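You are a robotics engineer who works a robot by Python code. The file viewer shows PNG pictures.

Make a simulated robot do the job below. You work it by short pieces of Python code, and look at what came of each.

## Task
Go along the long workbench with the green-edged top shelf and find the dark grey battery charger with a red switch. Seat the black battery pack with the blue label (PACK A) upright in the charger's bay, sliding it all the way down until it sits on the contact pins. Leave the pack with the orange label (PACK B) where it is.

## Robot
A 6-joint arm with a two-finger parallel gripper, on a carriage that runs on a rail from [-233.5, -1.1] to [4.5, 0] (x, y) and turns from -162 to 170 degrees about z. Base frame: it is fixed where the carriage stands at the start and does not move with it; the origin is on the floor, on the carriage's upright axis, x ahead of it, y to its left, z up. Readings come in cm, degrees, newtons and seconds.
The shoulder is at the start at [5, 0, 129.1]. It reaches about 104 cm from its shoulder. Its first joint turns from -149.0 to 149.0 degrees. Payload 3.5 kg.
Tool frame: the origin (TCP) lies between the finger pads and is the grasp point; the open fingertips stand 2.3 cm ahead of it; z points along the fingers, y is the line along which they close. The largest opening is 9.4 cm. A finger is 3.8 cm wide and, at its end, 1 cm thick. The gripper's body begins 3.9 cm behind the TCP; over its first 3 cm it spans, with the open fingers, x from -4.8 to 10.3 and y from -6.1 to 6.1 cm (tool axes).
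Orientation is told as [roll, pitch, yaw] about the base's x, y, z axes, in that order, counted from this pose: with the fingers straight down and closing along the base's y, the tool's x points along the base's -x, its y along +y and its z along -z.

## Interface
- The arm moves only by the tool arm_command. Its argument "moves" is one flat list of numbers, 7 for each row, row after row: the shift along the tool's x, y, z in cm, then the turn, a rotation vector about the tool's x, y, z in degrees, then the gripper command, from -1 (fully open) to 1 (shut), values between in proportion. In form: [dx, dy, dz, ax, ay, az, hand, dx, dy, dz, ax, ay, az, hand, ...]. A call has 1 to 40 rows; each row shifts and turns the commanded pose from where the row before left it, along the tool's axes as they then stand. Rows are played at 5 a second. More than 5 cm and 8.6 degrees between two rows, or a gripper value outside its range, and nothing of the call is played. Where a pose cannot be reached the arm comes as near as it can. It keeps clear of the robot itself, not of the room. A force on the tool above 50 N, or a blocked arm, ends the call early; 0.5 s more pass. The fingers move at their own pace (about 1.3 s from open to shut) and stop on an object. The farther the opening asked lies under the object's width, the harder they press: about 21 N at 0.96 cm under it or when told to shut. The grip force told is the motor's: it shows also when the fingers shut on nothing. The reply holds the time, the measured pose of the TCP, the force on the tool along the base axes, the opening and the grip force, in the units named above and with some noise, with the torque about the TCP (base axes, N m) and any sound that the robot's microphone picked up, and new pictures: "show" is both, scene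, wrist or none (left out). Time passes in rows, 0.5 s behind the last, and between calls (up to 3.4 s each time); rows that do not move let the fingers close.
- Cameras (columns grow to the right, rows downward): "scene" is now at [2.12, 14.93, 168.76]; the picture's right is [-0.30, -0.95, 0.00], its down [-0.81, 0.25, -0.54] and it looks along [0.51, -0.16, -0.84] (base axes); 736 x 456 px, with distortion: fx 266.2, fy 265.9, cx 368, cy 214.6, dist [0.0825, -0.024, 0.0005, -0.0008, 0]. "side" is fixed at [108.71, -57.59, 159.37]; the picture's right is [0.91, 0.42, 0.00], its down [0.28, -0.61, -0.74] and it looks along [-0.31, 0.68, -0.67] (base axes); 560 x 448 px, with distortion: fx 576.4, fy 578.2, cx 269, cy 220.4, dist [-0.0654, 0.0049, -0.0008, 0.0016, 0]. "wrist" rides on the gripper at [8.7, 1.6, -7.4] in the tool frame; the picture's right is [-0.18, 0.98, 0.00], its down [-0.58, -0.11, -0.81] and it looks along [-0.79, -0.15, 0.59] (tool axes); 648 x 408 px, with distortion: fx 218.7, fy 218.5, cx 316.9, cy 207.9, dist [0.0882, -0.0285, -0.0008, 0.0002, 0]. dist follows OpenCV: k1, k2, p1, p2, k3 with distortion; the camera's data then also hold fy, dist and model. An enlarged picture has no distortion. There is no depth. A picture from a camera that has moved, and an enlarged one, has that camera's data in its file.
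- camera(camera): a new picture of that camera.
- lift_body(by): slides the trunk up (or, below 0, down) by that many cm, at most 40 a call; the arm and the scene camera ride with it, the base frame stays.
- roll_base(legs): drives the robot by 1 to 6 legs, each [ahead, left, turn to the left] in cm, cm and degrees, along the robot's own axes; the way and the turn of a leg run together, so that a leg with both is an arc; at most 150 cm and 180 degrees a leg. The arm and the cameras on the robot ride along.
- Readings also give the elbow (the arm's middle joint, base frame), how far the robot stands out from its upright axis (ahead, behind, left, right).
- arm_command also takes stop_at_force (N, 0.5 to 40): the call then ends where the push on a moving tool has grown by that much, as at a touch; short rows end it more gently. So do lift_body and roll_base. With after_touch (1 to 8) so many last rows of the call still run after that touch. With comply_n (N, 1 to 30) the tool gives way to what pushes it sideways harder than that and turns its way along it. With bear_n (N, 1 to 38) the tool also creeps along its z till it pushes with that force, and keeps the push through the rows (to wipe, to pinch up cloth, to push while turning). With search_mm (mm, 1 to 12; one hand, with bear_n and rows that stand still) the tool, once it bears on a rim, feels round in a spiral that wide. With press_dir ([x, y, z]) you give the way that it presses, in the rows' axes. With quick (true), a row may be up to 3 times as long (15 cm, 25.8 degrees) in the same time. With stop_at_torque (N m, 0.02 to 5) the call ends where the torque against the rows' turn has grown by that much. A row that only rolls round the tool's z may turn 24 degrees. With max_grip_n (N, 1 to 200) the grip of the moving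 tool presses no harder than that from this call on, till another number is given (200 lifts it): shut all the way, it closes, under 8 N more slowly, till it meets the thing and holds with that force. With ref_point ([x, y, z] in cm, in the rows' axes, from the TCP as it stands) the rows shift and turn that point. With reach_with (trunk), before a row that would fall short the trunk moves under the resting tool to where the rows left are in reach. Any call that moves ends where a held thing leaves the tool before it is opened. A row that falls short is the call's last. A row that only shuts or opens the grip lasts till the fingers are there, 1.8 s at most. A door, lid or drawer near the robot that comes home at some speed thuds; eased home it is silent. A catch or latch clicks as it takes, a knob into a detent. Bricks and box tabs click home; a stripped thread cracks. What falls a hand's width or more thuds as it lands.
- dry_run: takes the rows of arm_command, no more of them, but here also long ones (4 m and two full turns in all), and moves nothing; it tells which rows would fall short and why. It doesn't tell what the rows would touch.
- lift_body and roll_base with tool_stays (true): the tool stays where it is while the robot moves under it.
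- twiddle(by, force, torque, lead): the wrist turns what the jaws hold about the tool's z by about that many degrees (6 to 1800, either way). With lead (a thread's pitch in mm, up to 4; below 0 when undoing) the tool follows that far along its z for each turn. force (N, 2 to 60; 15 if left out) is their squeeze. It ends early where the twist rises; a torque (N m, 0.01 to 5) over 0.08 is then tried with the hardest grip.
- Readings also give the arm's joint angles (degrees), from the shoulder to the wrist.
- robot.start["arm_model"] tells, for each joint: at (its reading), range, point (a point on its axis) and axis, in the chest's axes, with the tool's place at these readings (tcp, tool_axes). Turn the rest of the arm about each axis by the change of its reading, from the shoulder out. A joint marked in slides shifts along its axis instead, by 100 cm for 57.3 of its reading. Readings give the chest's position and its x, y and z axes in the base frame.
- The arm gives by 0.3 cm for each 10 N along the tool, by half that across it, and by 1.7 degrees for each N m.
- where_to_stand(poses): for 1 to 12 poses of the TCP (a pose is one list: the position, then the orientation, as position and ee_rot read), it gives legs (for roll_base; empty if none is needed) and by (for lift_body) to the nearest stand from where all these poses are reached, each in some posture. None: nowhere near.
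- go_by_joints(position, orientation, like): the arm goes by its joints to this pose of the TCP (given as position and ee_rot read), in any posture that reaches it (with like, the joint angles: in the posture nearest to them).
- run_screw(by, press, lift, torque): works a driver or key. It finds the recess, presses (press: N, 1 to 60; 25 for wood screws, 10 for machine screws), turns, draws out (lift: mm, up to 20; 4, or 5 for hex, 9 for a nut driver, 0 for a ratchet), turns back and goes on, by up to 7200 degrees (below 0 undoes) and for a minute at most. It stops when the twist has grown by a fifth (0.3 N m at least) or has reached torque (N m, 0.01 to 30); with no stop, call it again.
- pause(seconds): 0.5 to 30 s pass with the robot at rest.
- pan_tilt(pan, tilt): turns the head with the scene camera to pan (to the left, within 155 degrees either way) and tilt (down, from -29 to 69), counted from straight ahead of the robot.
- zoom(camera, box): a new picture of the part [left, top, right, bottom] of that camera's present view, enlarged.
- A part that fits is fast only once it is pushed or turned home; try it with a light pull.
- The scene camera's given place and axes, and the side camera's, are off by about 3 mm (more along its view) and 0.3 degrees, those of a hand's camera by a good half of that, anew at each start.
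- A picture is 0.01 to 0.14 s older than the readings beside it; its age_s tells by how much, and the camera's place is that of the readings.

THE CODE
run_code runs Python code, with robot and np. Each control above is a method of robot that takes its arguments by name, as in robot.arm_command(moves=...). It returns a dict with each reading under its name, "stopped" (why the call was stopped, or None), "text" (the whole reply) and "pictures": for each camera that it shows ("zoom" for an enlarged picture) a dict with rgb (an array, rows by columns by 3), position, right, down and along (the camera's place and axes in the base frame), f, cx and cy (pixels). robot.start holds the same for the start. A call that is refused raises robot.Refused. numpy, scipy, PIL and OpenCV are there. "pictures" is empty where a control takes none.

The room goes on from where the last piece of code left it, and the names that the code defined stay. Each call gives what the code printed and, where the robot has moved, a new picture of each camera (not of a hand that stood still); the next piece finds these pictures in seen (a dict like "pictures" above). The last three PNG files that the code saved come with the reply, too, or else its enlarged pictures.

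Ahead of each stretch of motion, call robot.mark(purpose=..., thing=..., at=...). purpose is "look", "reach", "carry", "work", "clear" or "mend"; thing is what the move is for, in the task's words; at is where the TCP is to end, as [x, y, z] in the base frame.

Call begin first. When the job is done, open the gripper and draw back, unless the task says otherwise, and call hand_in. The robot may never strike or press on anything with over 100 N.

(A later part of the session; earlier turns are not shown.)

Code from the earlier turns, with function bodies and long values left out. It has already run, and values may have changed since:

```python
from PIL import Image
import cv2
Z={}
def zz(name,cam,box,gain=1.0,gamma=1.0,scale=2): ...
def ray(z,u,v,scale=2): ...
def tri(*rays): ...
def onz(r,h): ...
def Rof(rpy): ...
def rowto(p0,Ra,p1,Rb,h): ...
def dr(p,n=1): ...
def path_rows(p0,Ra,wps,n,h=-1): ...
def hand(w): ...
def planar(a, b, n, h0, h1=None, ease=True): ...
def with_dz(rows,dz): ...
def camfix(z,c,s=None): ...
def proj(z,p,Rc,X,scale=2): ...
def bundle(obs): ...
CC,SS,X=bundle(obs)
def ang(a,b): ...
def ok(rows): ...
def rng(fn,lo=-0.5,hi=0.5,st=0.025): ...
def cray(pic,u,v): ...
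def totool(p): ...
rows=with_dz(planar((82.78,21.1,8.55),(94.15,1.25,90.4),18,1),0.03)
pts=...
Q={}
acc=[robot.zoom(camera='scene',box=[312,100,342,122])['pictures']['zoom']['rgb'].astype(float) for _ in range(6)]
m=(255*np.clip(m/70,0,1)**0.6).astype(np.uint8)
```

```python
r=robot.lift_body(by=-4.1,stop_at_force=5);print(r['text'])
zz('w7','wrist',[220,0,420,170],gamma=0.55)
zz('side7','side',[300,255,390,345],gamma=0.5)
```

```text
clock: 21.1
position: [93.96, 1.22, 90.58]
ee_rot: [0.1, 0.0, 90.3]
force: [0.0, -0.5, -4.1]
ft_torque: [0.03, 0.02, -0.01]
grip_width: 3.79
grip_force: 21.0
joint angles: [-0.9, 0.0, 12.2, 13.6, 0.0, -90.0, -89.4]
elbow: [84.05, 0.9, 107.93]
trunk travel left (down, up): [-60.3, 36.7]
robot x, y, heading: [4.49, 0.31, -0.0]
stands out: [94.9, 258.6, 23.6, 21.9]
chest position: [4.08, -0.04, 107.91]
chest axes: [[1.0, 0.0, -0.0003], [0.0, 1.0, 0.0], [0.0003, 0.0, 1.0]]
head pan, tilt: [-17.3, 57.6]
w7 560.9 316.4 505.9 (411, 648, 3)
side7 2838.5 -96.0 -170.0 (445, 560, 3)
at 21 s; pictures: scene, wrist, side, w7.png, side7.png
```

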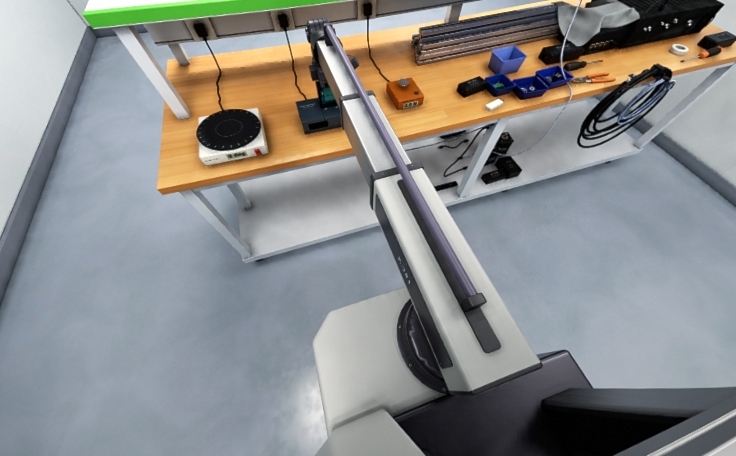

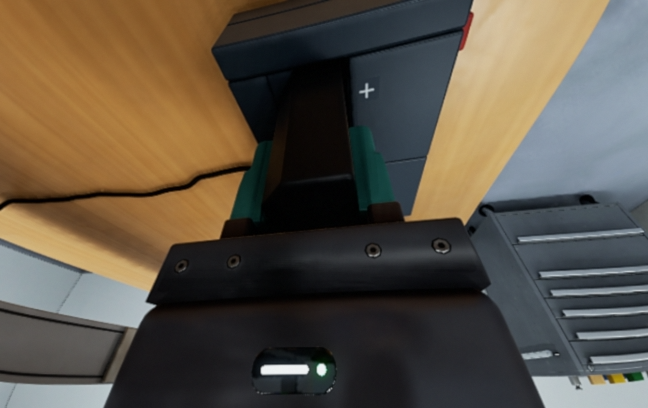

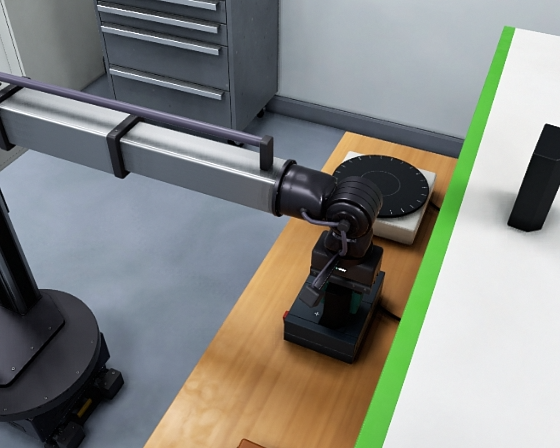

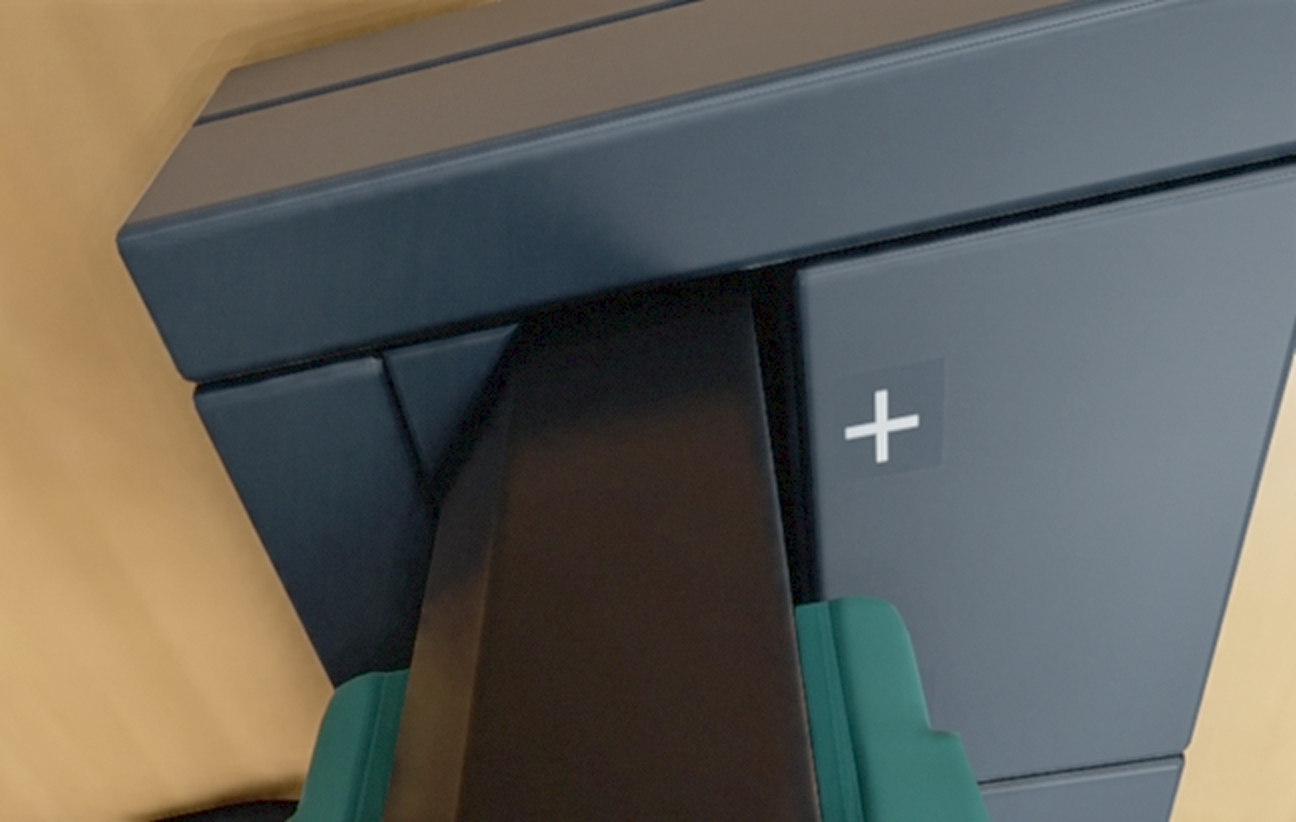

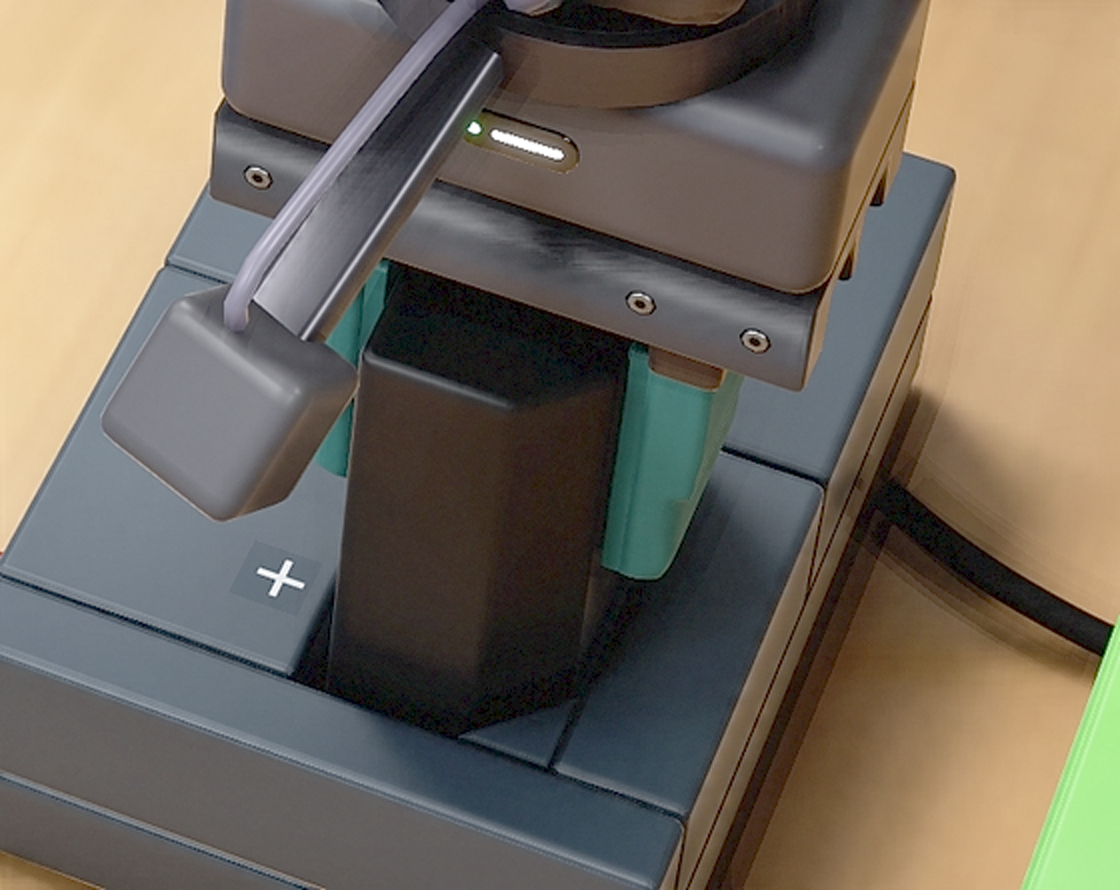

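```python
r=robot.lift_body(by=-0.8,stop_at_force=7);print(r['text'])
zz('side8','side',[300,255,390,345],gamma=0.5)
zz('scene8','scene',[290,70,380,150],gamma=0.6)
```

```text
clock: 22.2
position: [93.93, 1.3, 90.34]
ee_rot: [0.0, 0.0, 90.3]
force: [1.0, 0.5, -2.9]
ft_torque: [0.0, -0.06, -0.01]
grip_width: 3.79
grip_force: 20.7
joint angles: [-0.9, 0.0, 12.2, 13.6, 0.0, -90.0, -89.4]
elbow: [83.75, 1.07, 107.71]
trunk travel left (down, up): [-60.0, 37.0]
robot x, y, heading: [4.49, 0.31, -0.0]
stands out: [94.8, 258.6, 23.6, 21.9]
chest position: [4.04, 0.02, 107.5]
chest axes: [[1.0, 0.0, 0.0], [0.0, 1.0, 0.0], [0.0, 0.0, 1.0]]
head pan, tilt: [-17.3, 57.6]
stopped: the force on the tool changed by as much as was asked; the commanded pose is now the measured one
side8 2838.5 -96.0 -170.0 (445, 560, 3)
scene8 1554.5 558.1 828.1 (454, 736, 3)
at 22 s; pictures: scene, wrist, side, side8.png, scene8.png
```

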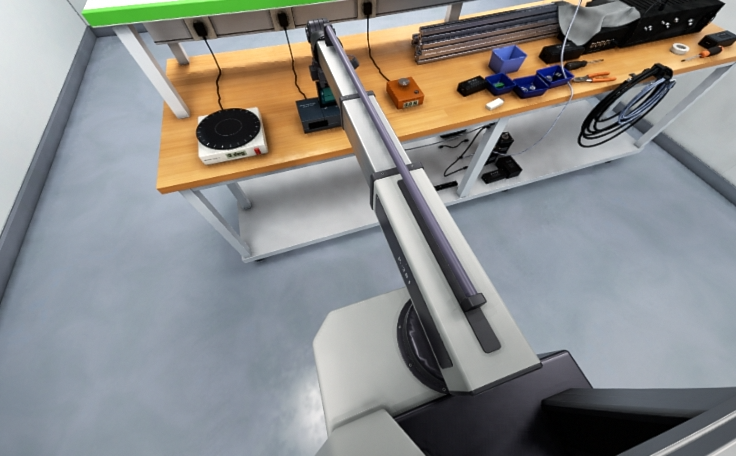

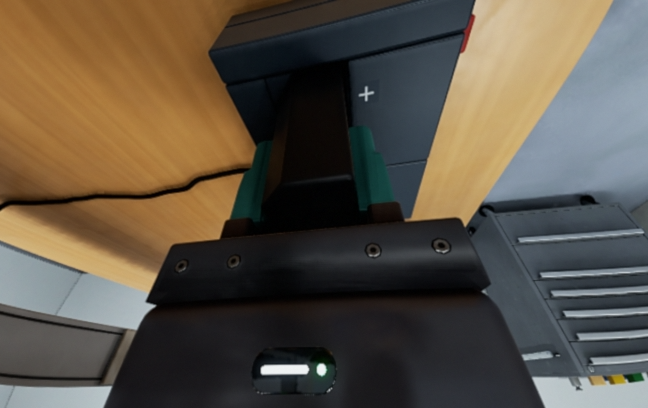

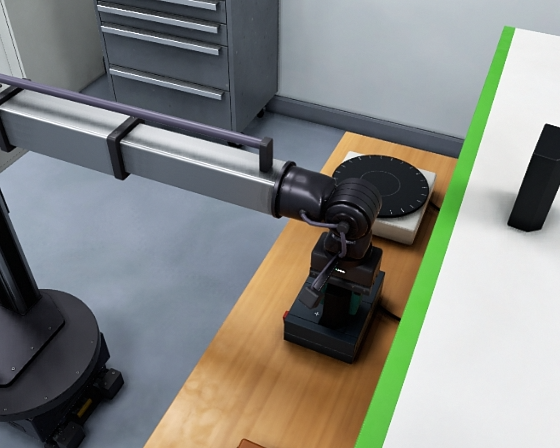

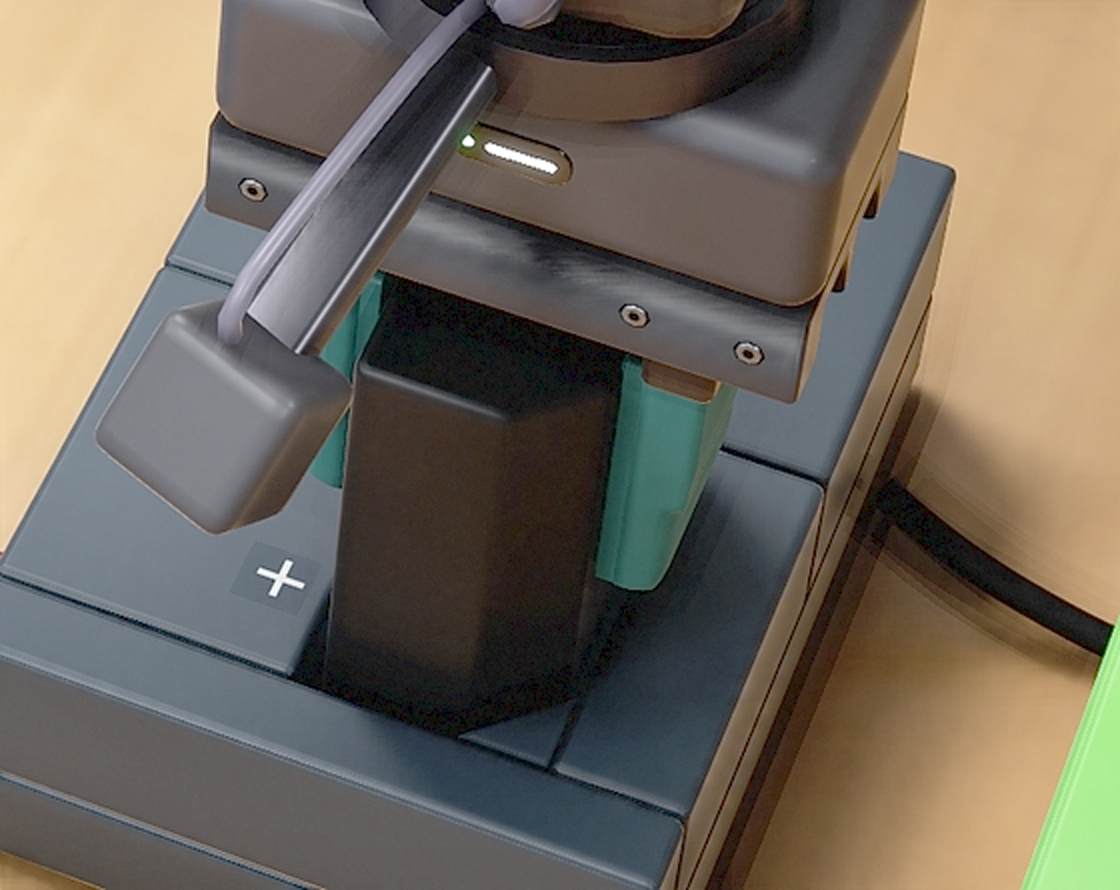

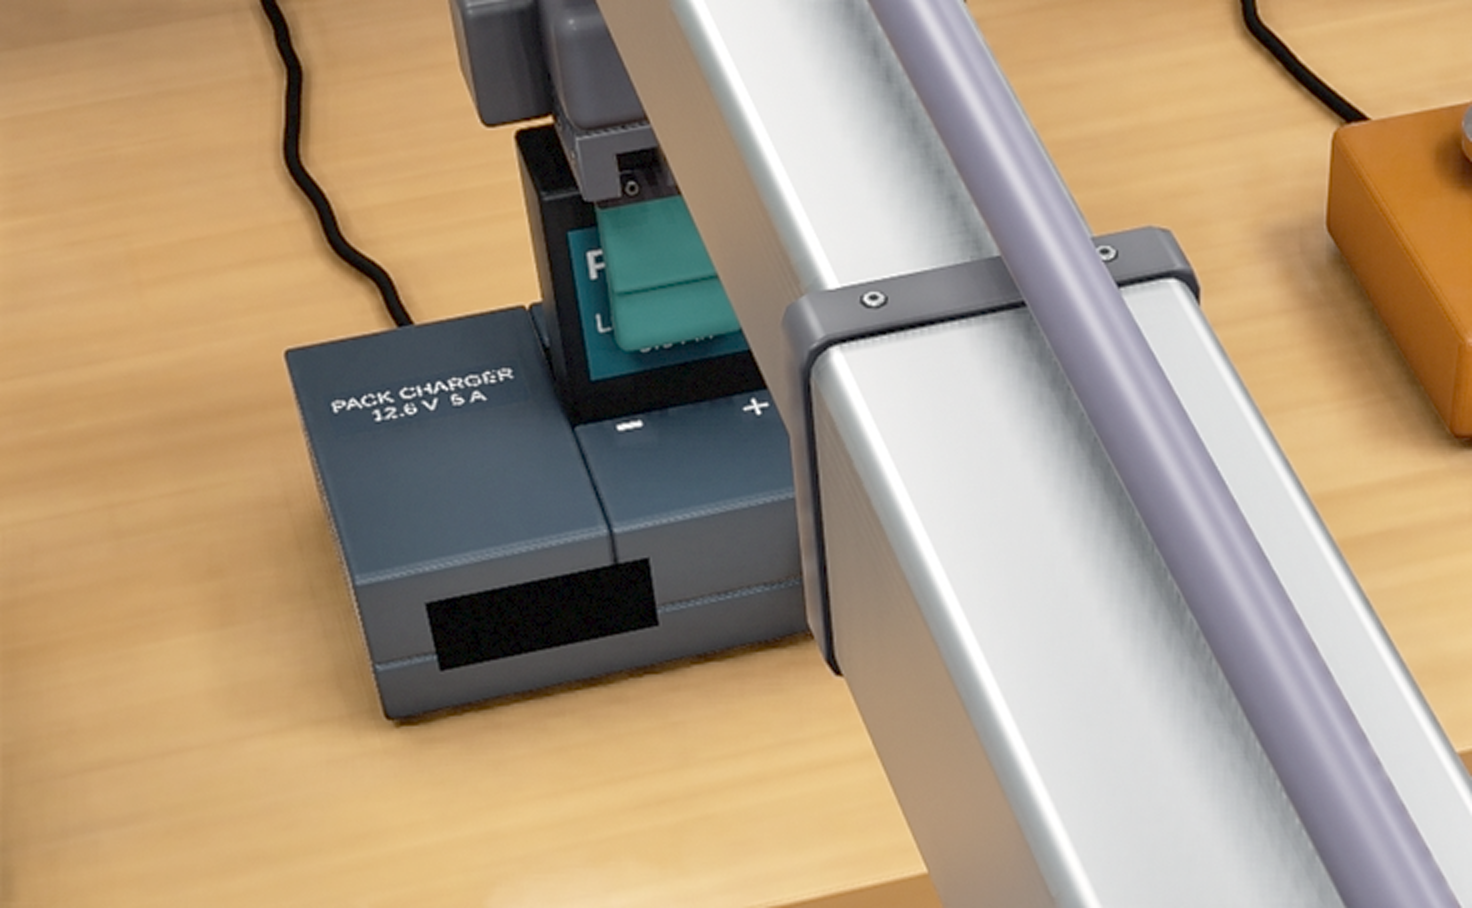

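```python
robot.mark(purpose="clear",thing="battery pack with the blue label (PACK A)",at=[80.0,1.3,101.3])
r=robot.arm_command(moves=[0,0,0,0,0,0,-1]);print(r['text'])
if r['grip_width']>6:
    r=robot.lift_body(by=11);print(r['text'])
    zz('side9','side',[295,235,395,355],gamma=0.5)
```

```text
clock: 23.4
position: [93.91, 1.3, 90.31]
ee_rot: [0.1, 0.0, 90.3]
force: [0.4, 0.0, -1.1]
mean force: [-0.21, 0.16, -0.79]
ft_torque: [0.02, -0.02, 0.03]
grip_width: 9.33
grip_force: 0.1
joint angles: [-0.9, 0.0, 12.2, 13.6, 0.0, -90.1, -89.4]
elbow: [83.63, 1.15, 107.79]
joints allow a turn about the tool's z of: [260.0, -80.0]
trunk travel left (down, up): [-60.0, 37.0]
robot x, y, heading: [4.49, 0.31, -0.0]
stands out: [96.1, 258.6, 23.6, 21.9]
chest position: [4.03, 0.01, 107.46]
chest axes: [[1.0, 0.0, 0.0], [0.0, 1.0, 0.0], [0.0, 0.0, 1.0]]
head pan, tilt: [-17.3, 57.6]
clock: 25.3
position: [94.04, 1.23, 101.15]
ee_rot: [0.1, 0.0, 90.3]
force: [-0.2, 0.0, -0.4]
ft_torque: [-0.02, -0.01, 0.01]
grip_width: 9.33
grip_force: 0.1
joint angles: [-0.9, 0.0, 12.2, 13.6, 0.0, -90.1, -89.4]
elbow: [84.24, 1.07, 118.36]
trunk travel left (down, up): [-71.0, 26.0]
robot x, y, heading: [4.49, 0.31, -0.0]
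stands out: [96.1, 258.6, 23.6, 21.9]
chest position: [4.0, 0.08, 118.35]
chest axes: [[1.0, 0.0, 0.0], [0.0, 1.0, 0.0], [0.0, 0.0, 1.0]]
head pan, tilt: [-17.3, 57.6]
side9 2128.9 -2.0 -53.7 (445, 560, 3)
at 25 s; pictures: scene, wrist, side, side9.png
```

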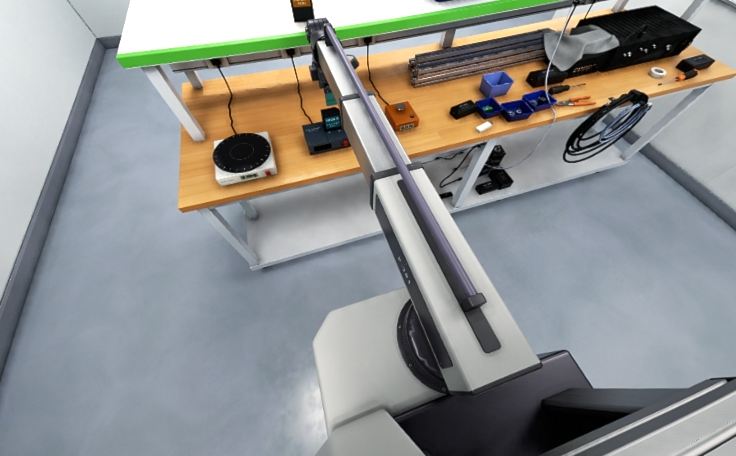

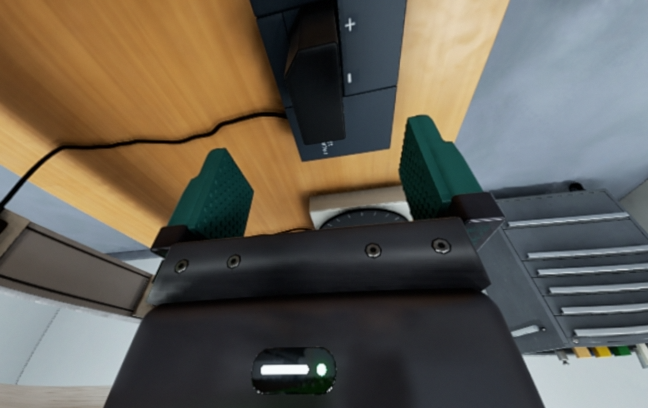

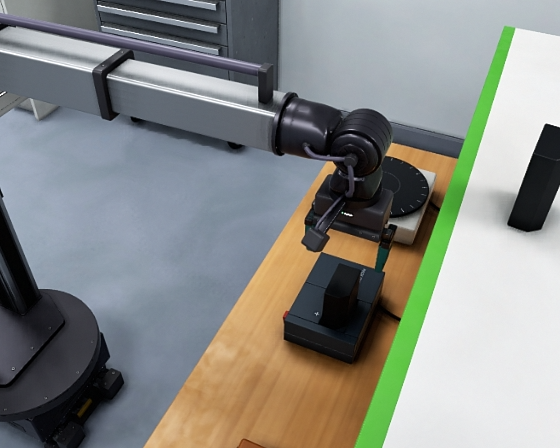

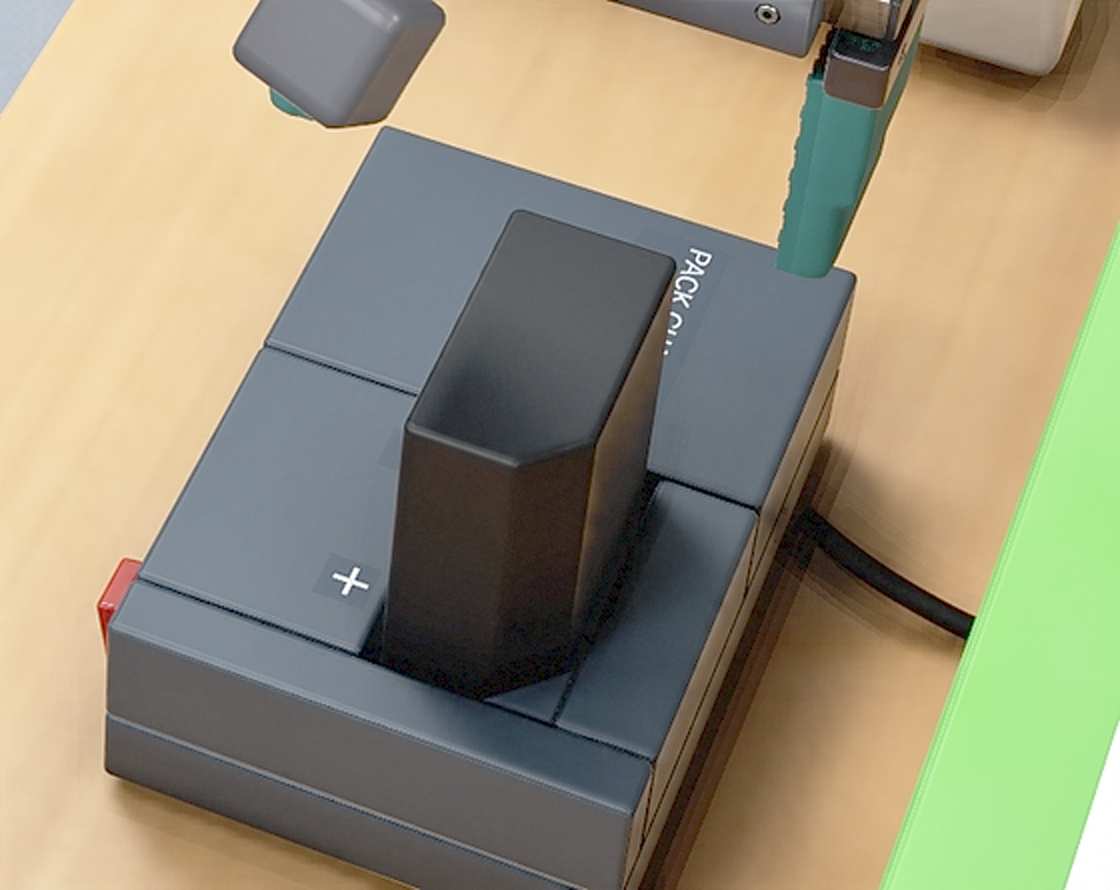

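```python
rows=planar((94.0,1.25,90.3),(80.0,1.25,90.3),7,-1)
g=rng(lambda d:with_dz(rows,d),-0.2,0.2,0.05);print(g)
r=robot.arm_command(moves=with_dz(rows,float(np.clip(0,g[0],g[1]))));print(r['text'])
zz('sceneF','scene',[290,95,375,165],gamma=0.55)
zz('sideF','side',[275,245,395,370],gamma=0.55)
zz('sceneF2','scene',[110,0,440,205],gamma=0.8)
```

```text
(-0.2, 0.15, 8)
clock: 27.0
position: [86.46, 1.04, 101.32]
ee_rot: [0.1, 0.0, 90.3]
force: [0.6, 0.5, 0.7]
ft_torque: [0.02, -0.01, -0.03]
grip_width: 9.33
grip_force: 0.1
joint angles: [-0.8, 0.0, 10.1, 11.4, 0.0, -90.1, -89.5]
elbow: [76.53, 0.92, 118.46]
out of reach, approached as far as the arm can: row 4 (row 4: the arm can't take that pose from this posture; short by 1.0 cm and 0.0 degrees)
joints allow a turn about the tool's z of: [260.0, -80.0]
trunk travel left (down, up): [-71.0, 26.0]
robot x, y, heading: [4.49, 0.31, -0.0]
stands out: [88.6, 258.6, 23.6, 21.9]
chest position: [4.0, 0.08, 118.4]
chest axes: [[1.0, 0.0, 0.0], [0.0, 1.0, 0.0], [0.0, 0.0, 1.0]]
head pan, tilt: [-17.3, 57.6]
sceneF 1757.6 599.7 779.2 (454, 736, 3)
sideF 2042.1 44.6 -87.0 (445, 560, 3)
sceneF2 614.6 567.7 475.7 (454, 736, 3)
at 27 s; pictures: scene, wrist, side, sceneF.png, sideF.png, sceneF2.png
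```

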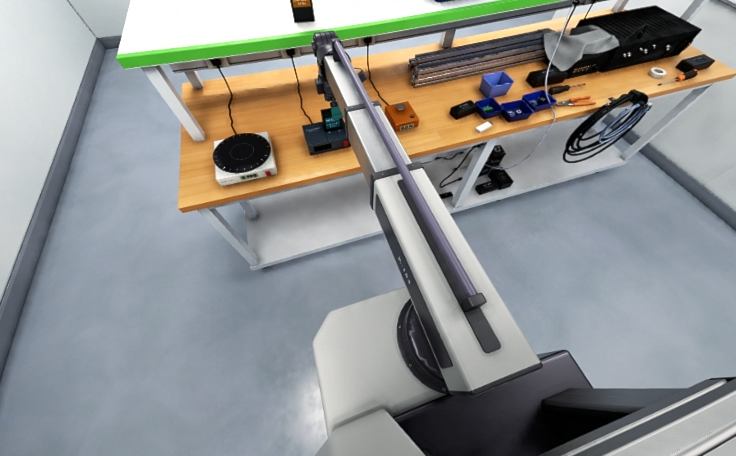

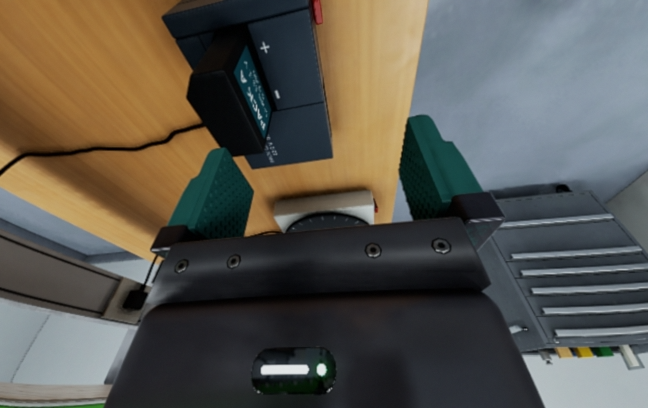

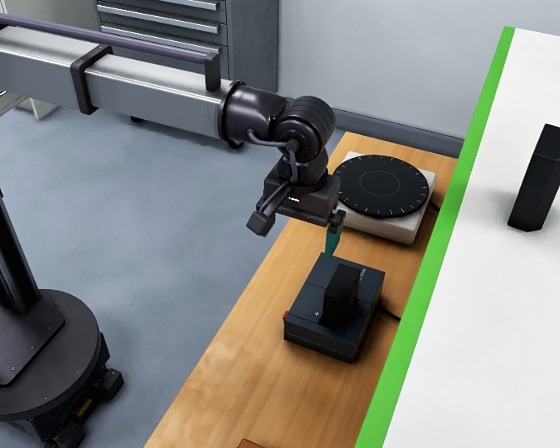

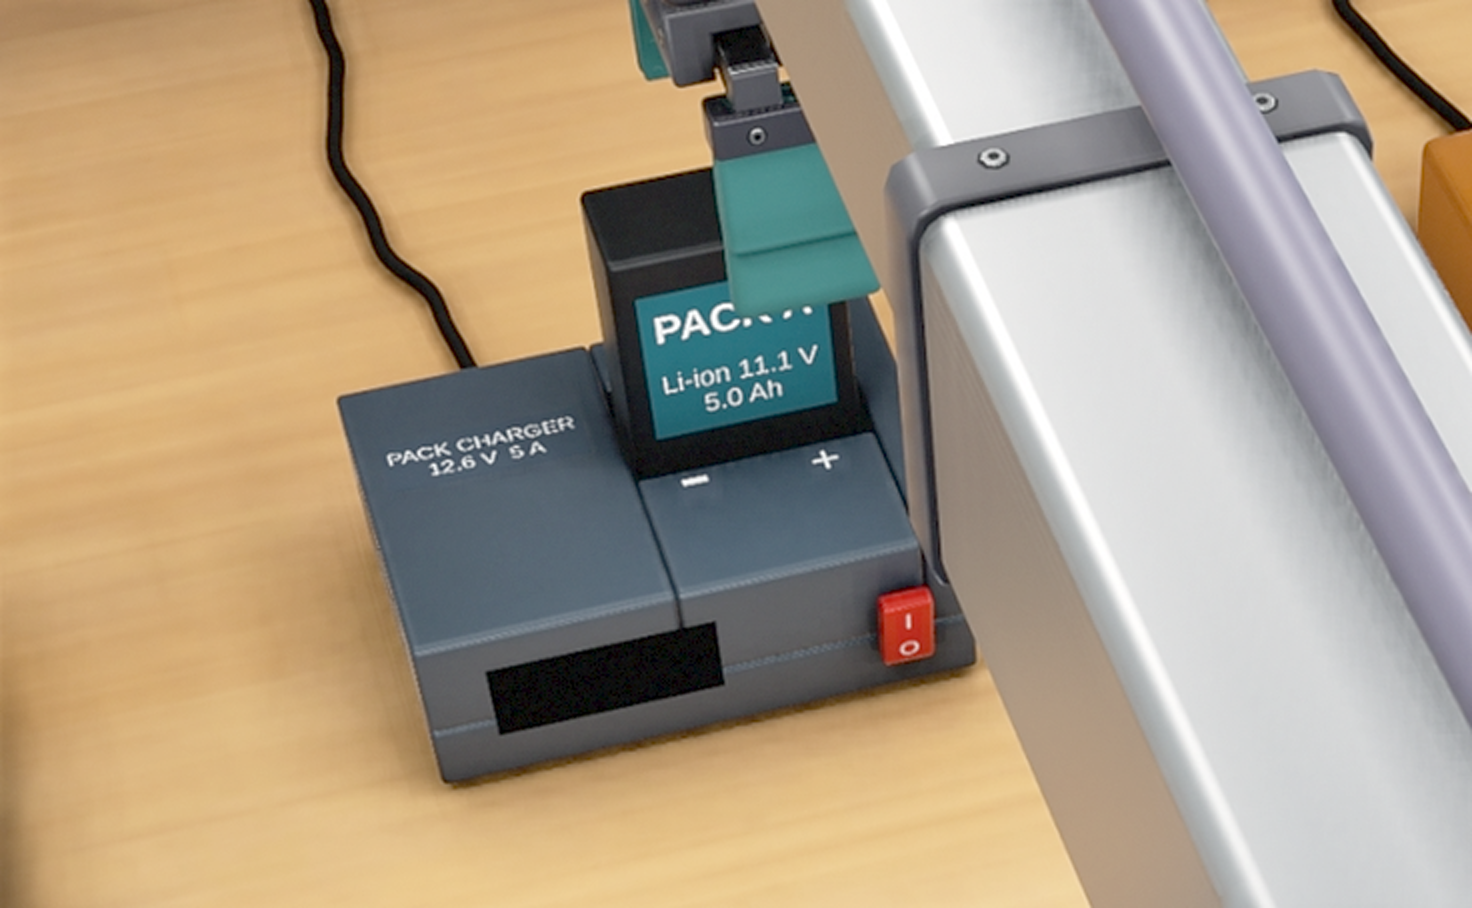

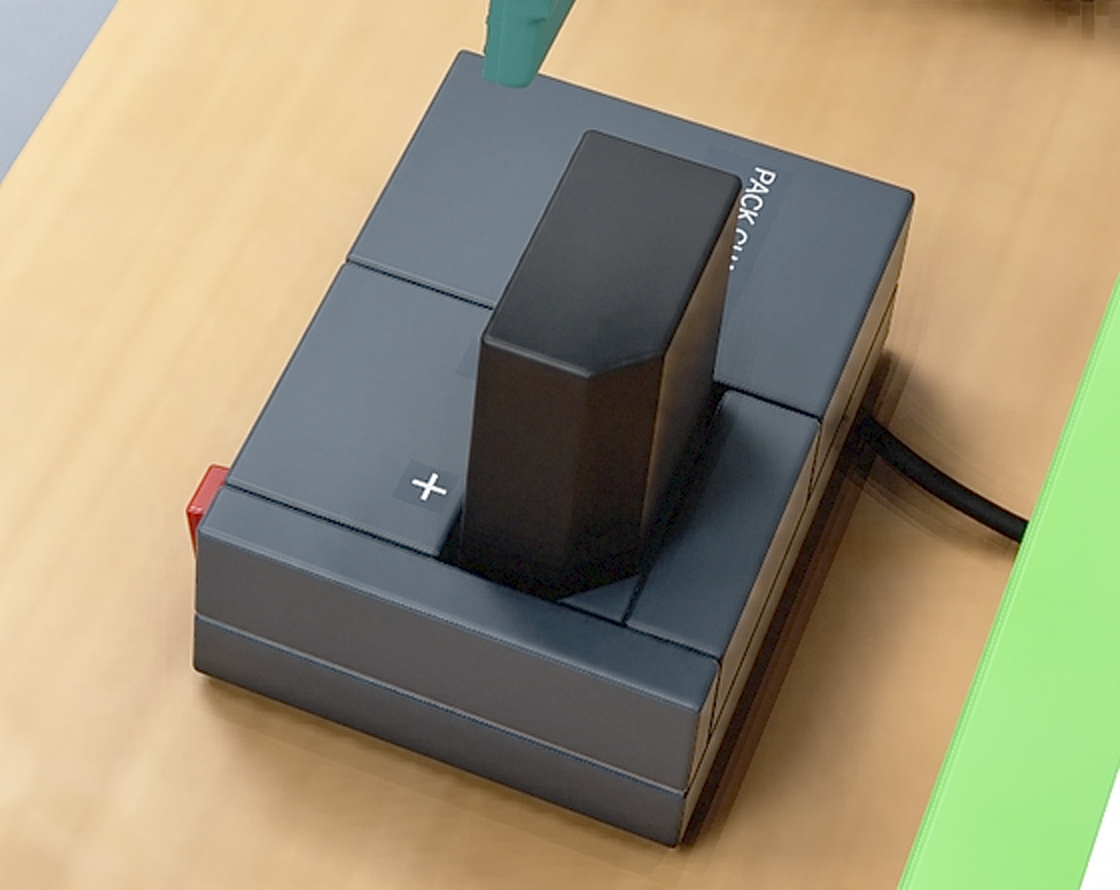

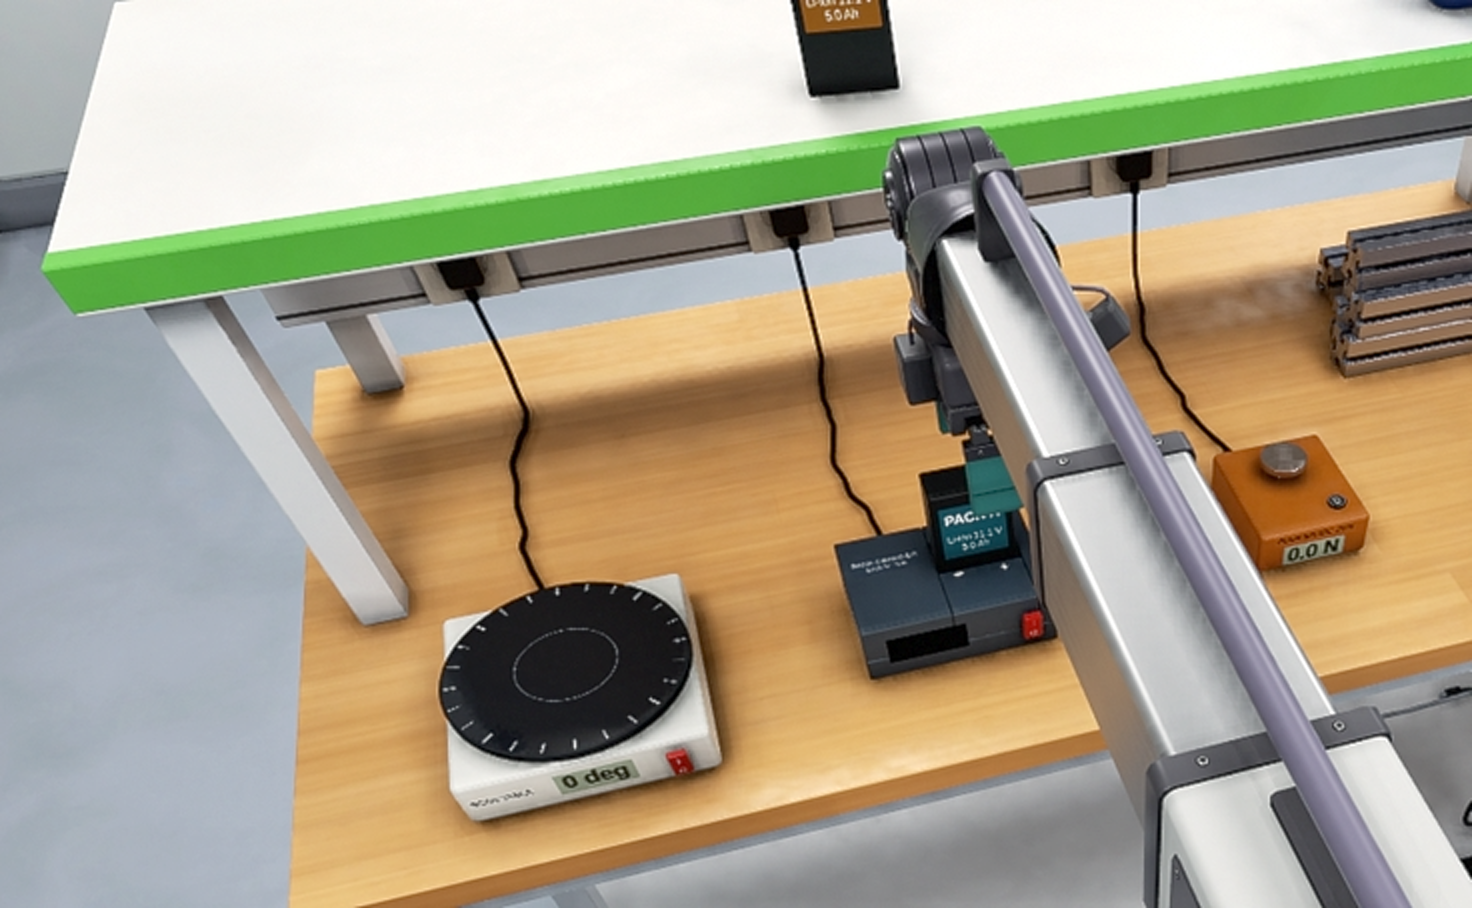

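```python
a=tri(cray('sceneF',581,194),cray('sideF',741,177));b=tri(cray('sceneF',609,267),cray('sideF',586,129))
print(a,b)
H=X['A top far-right'][2]-X['A bot cham side'][2]
print('pack height',H,'foot z',(a[0][2]+b[0][2])/2-H,'pin z',X['pin-'][2],'rim',X['bay near-right'][2])
print('top centre',(a[0]+onz(cray('sideF',482,340),a[0][2]))/2,'bay centre',np.mean([X[k] for k in X if k.startswith('bay')],0))
```

```text
(array([95.92,  4.97, 92.58]), [np.float64(0.054337348966389754), np.float64(0.05433734896638168)]) (array([92.33,  4.89, 92.63]), [np.float64(0.08959510203031283), np.float64(0.08959510203029791)])
pack height 10.356179258590046 foot z 82.24939603681146 pin z 82.26069477195203 rim 85.22281823729918
top centre [94.15  1.49 92.58] bay centre [94.17  1.48 85.23]
at 27 s; pictures: none, as the robot has not moved
```

Request:
hand_in()

```text
Handed in.
```

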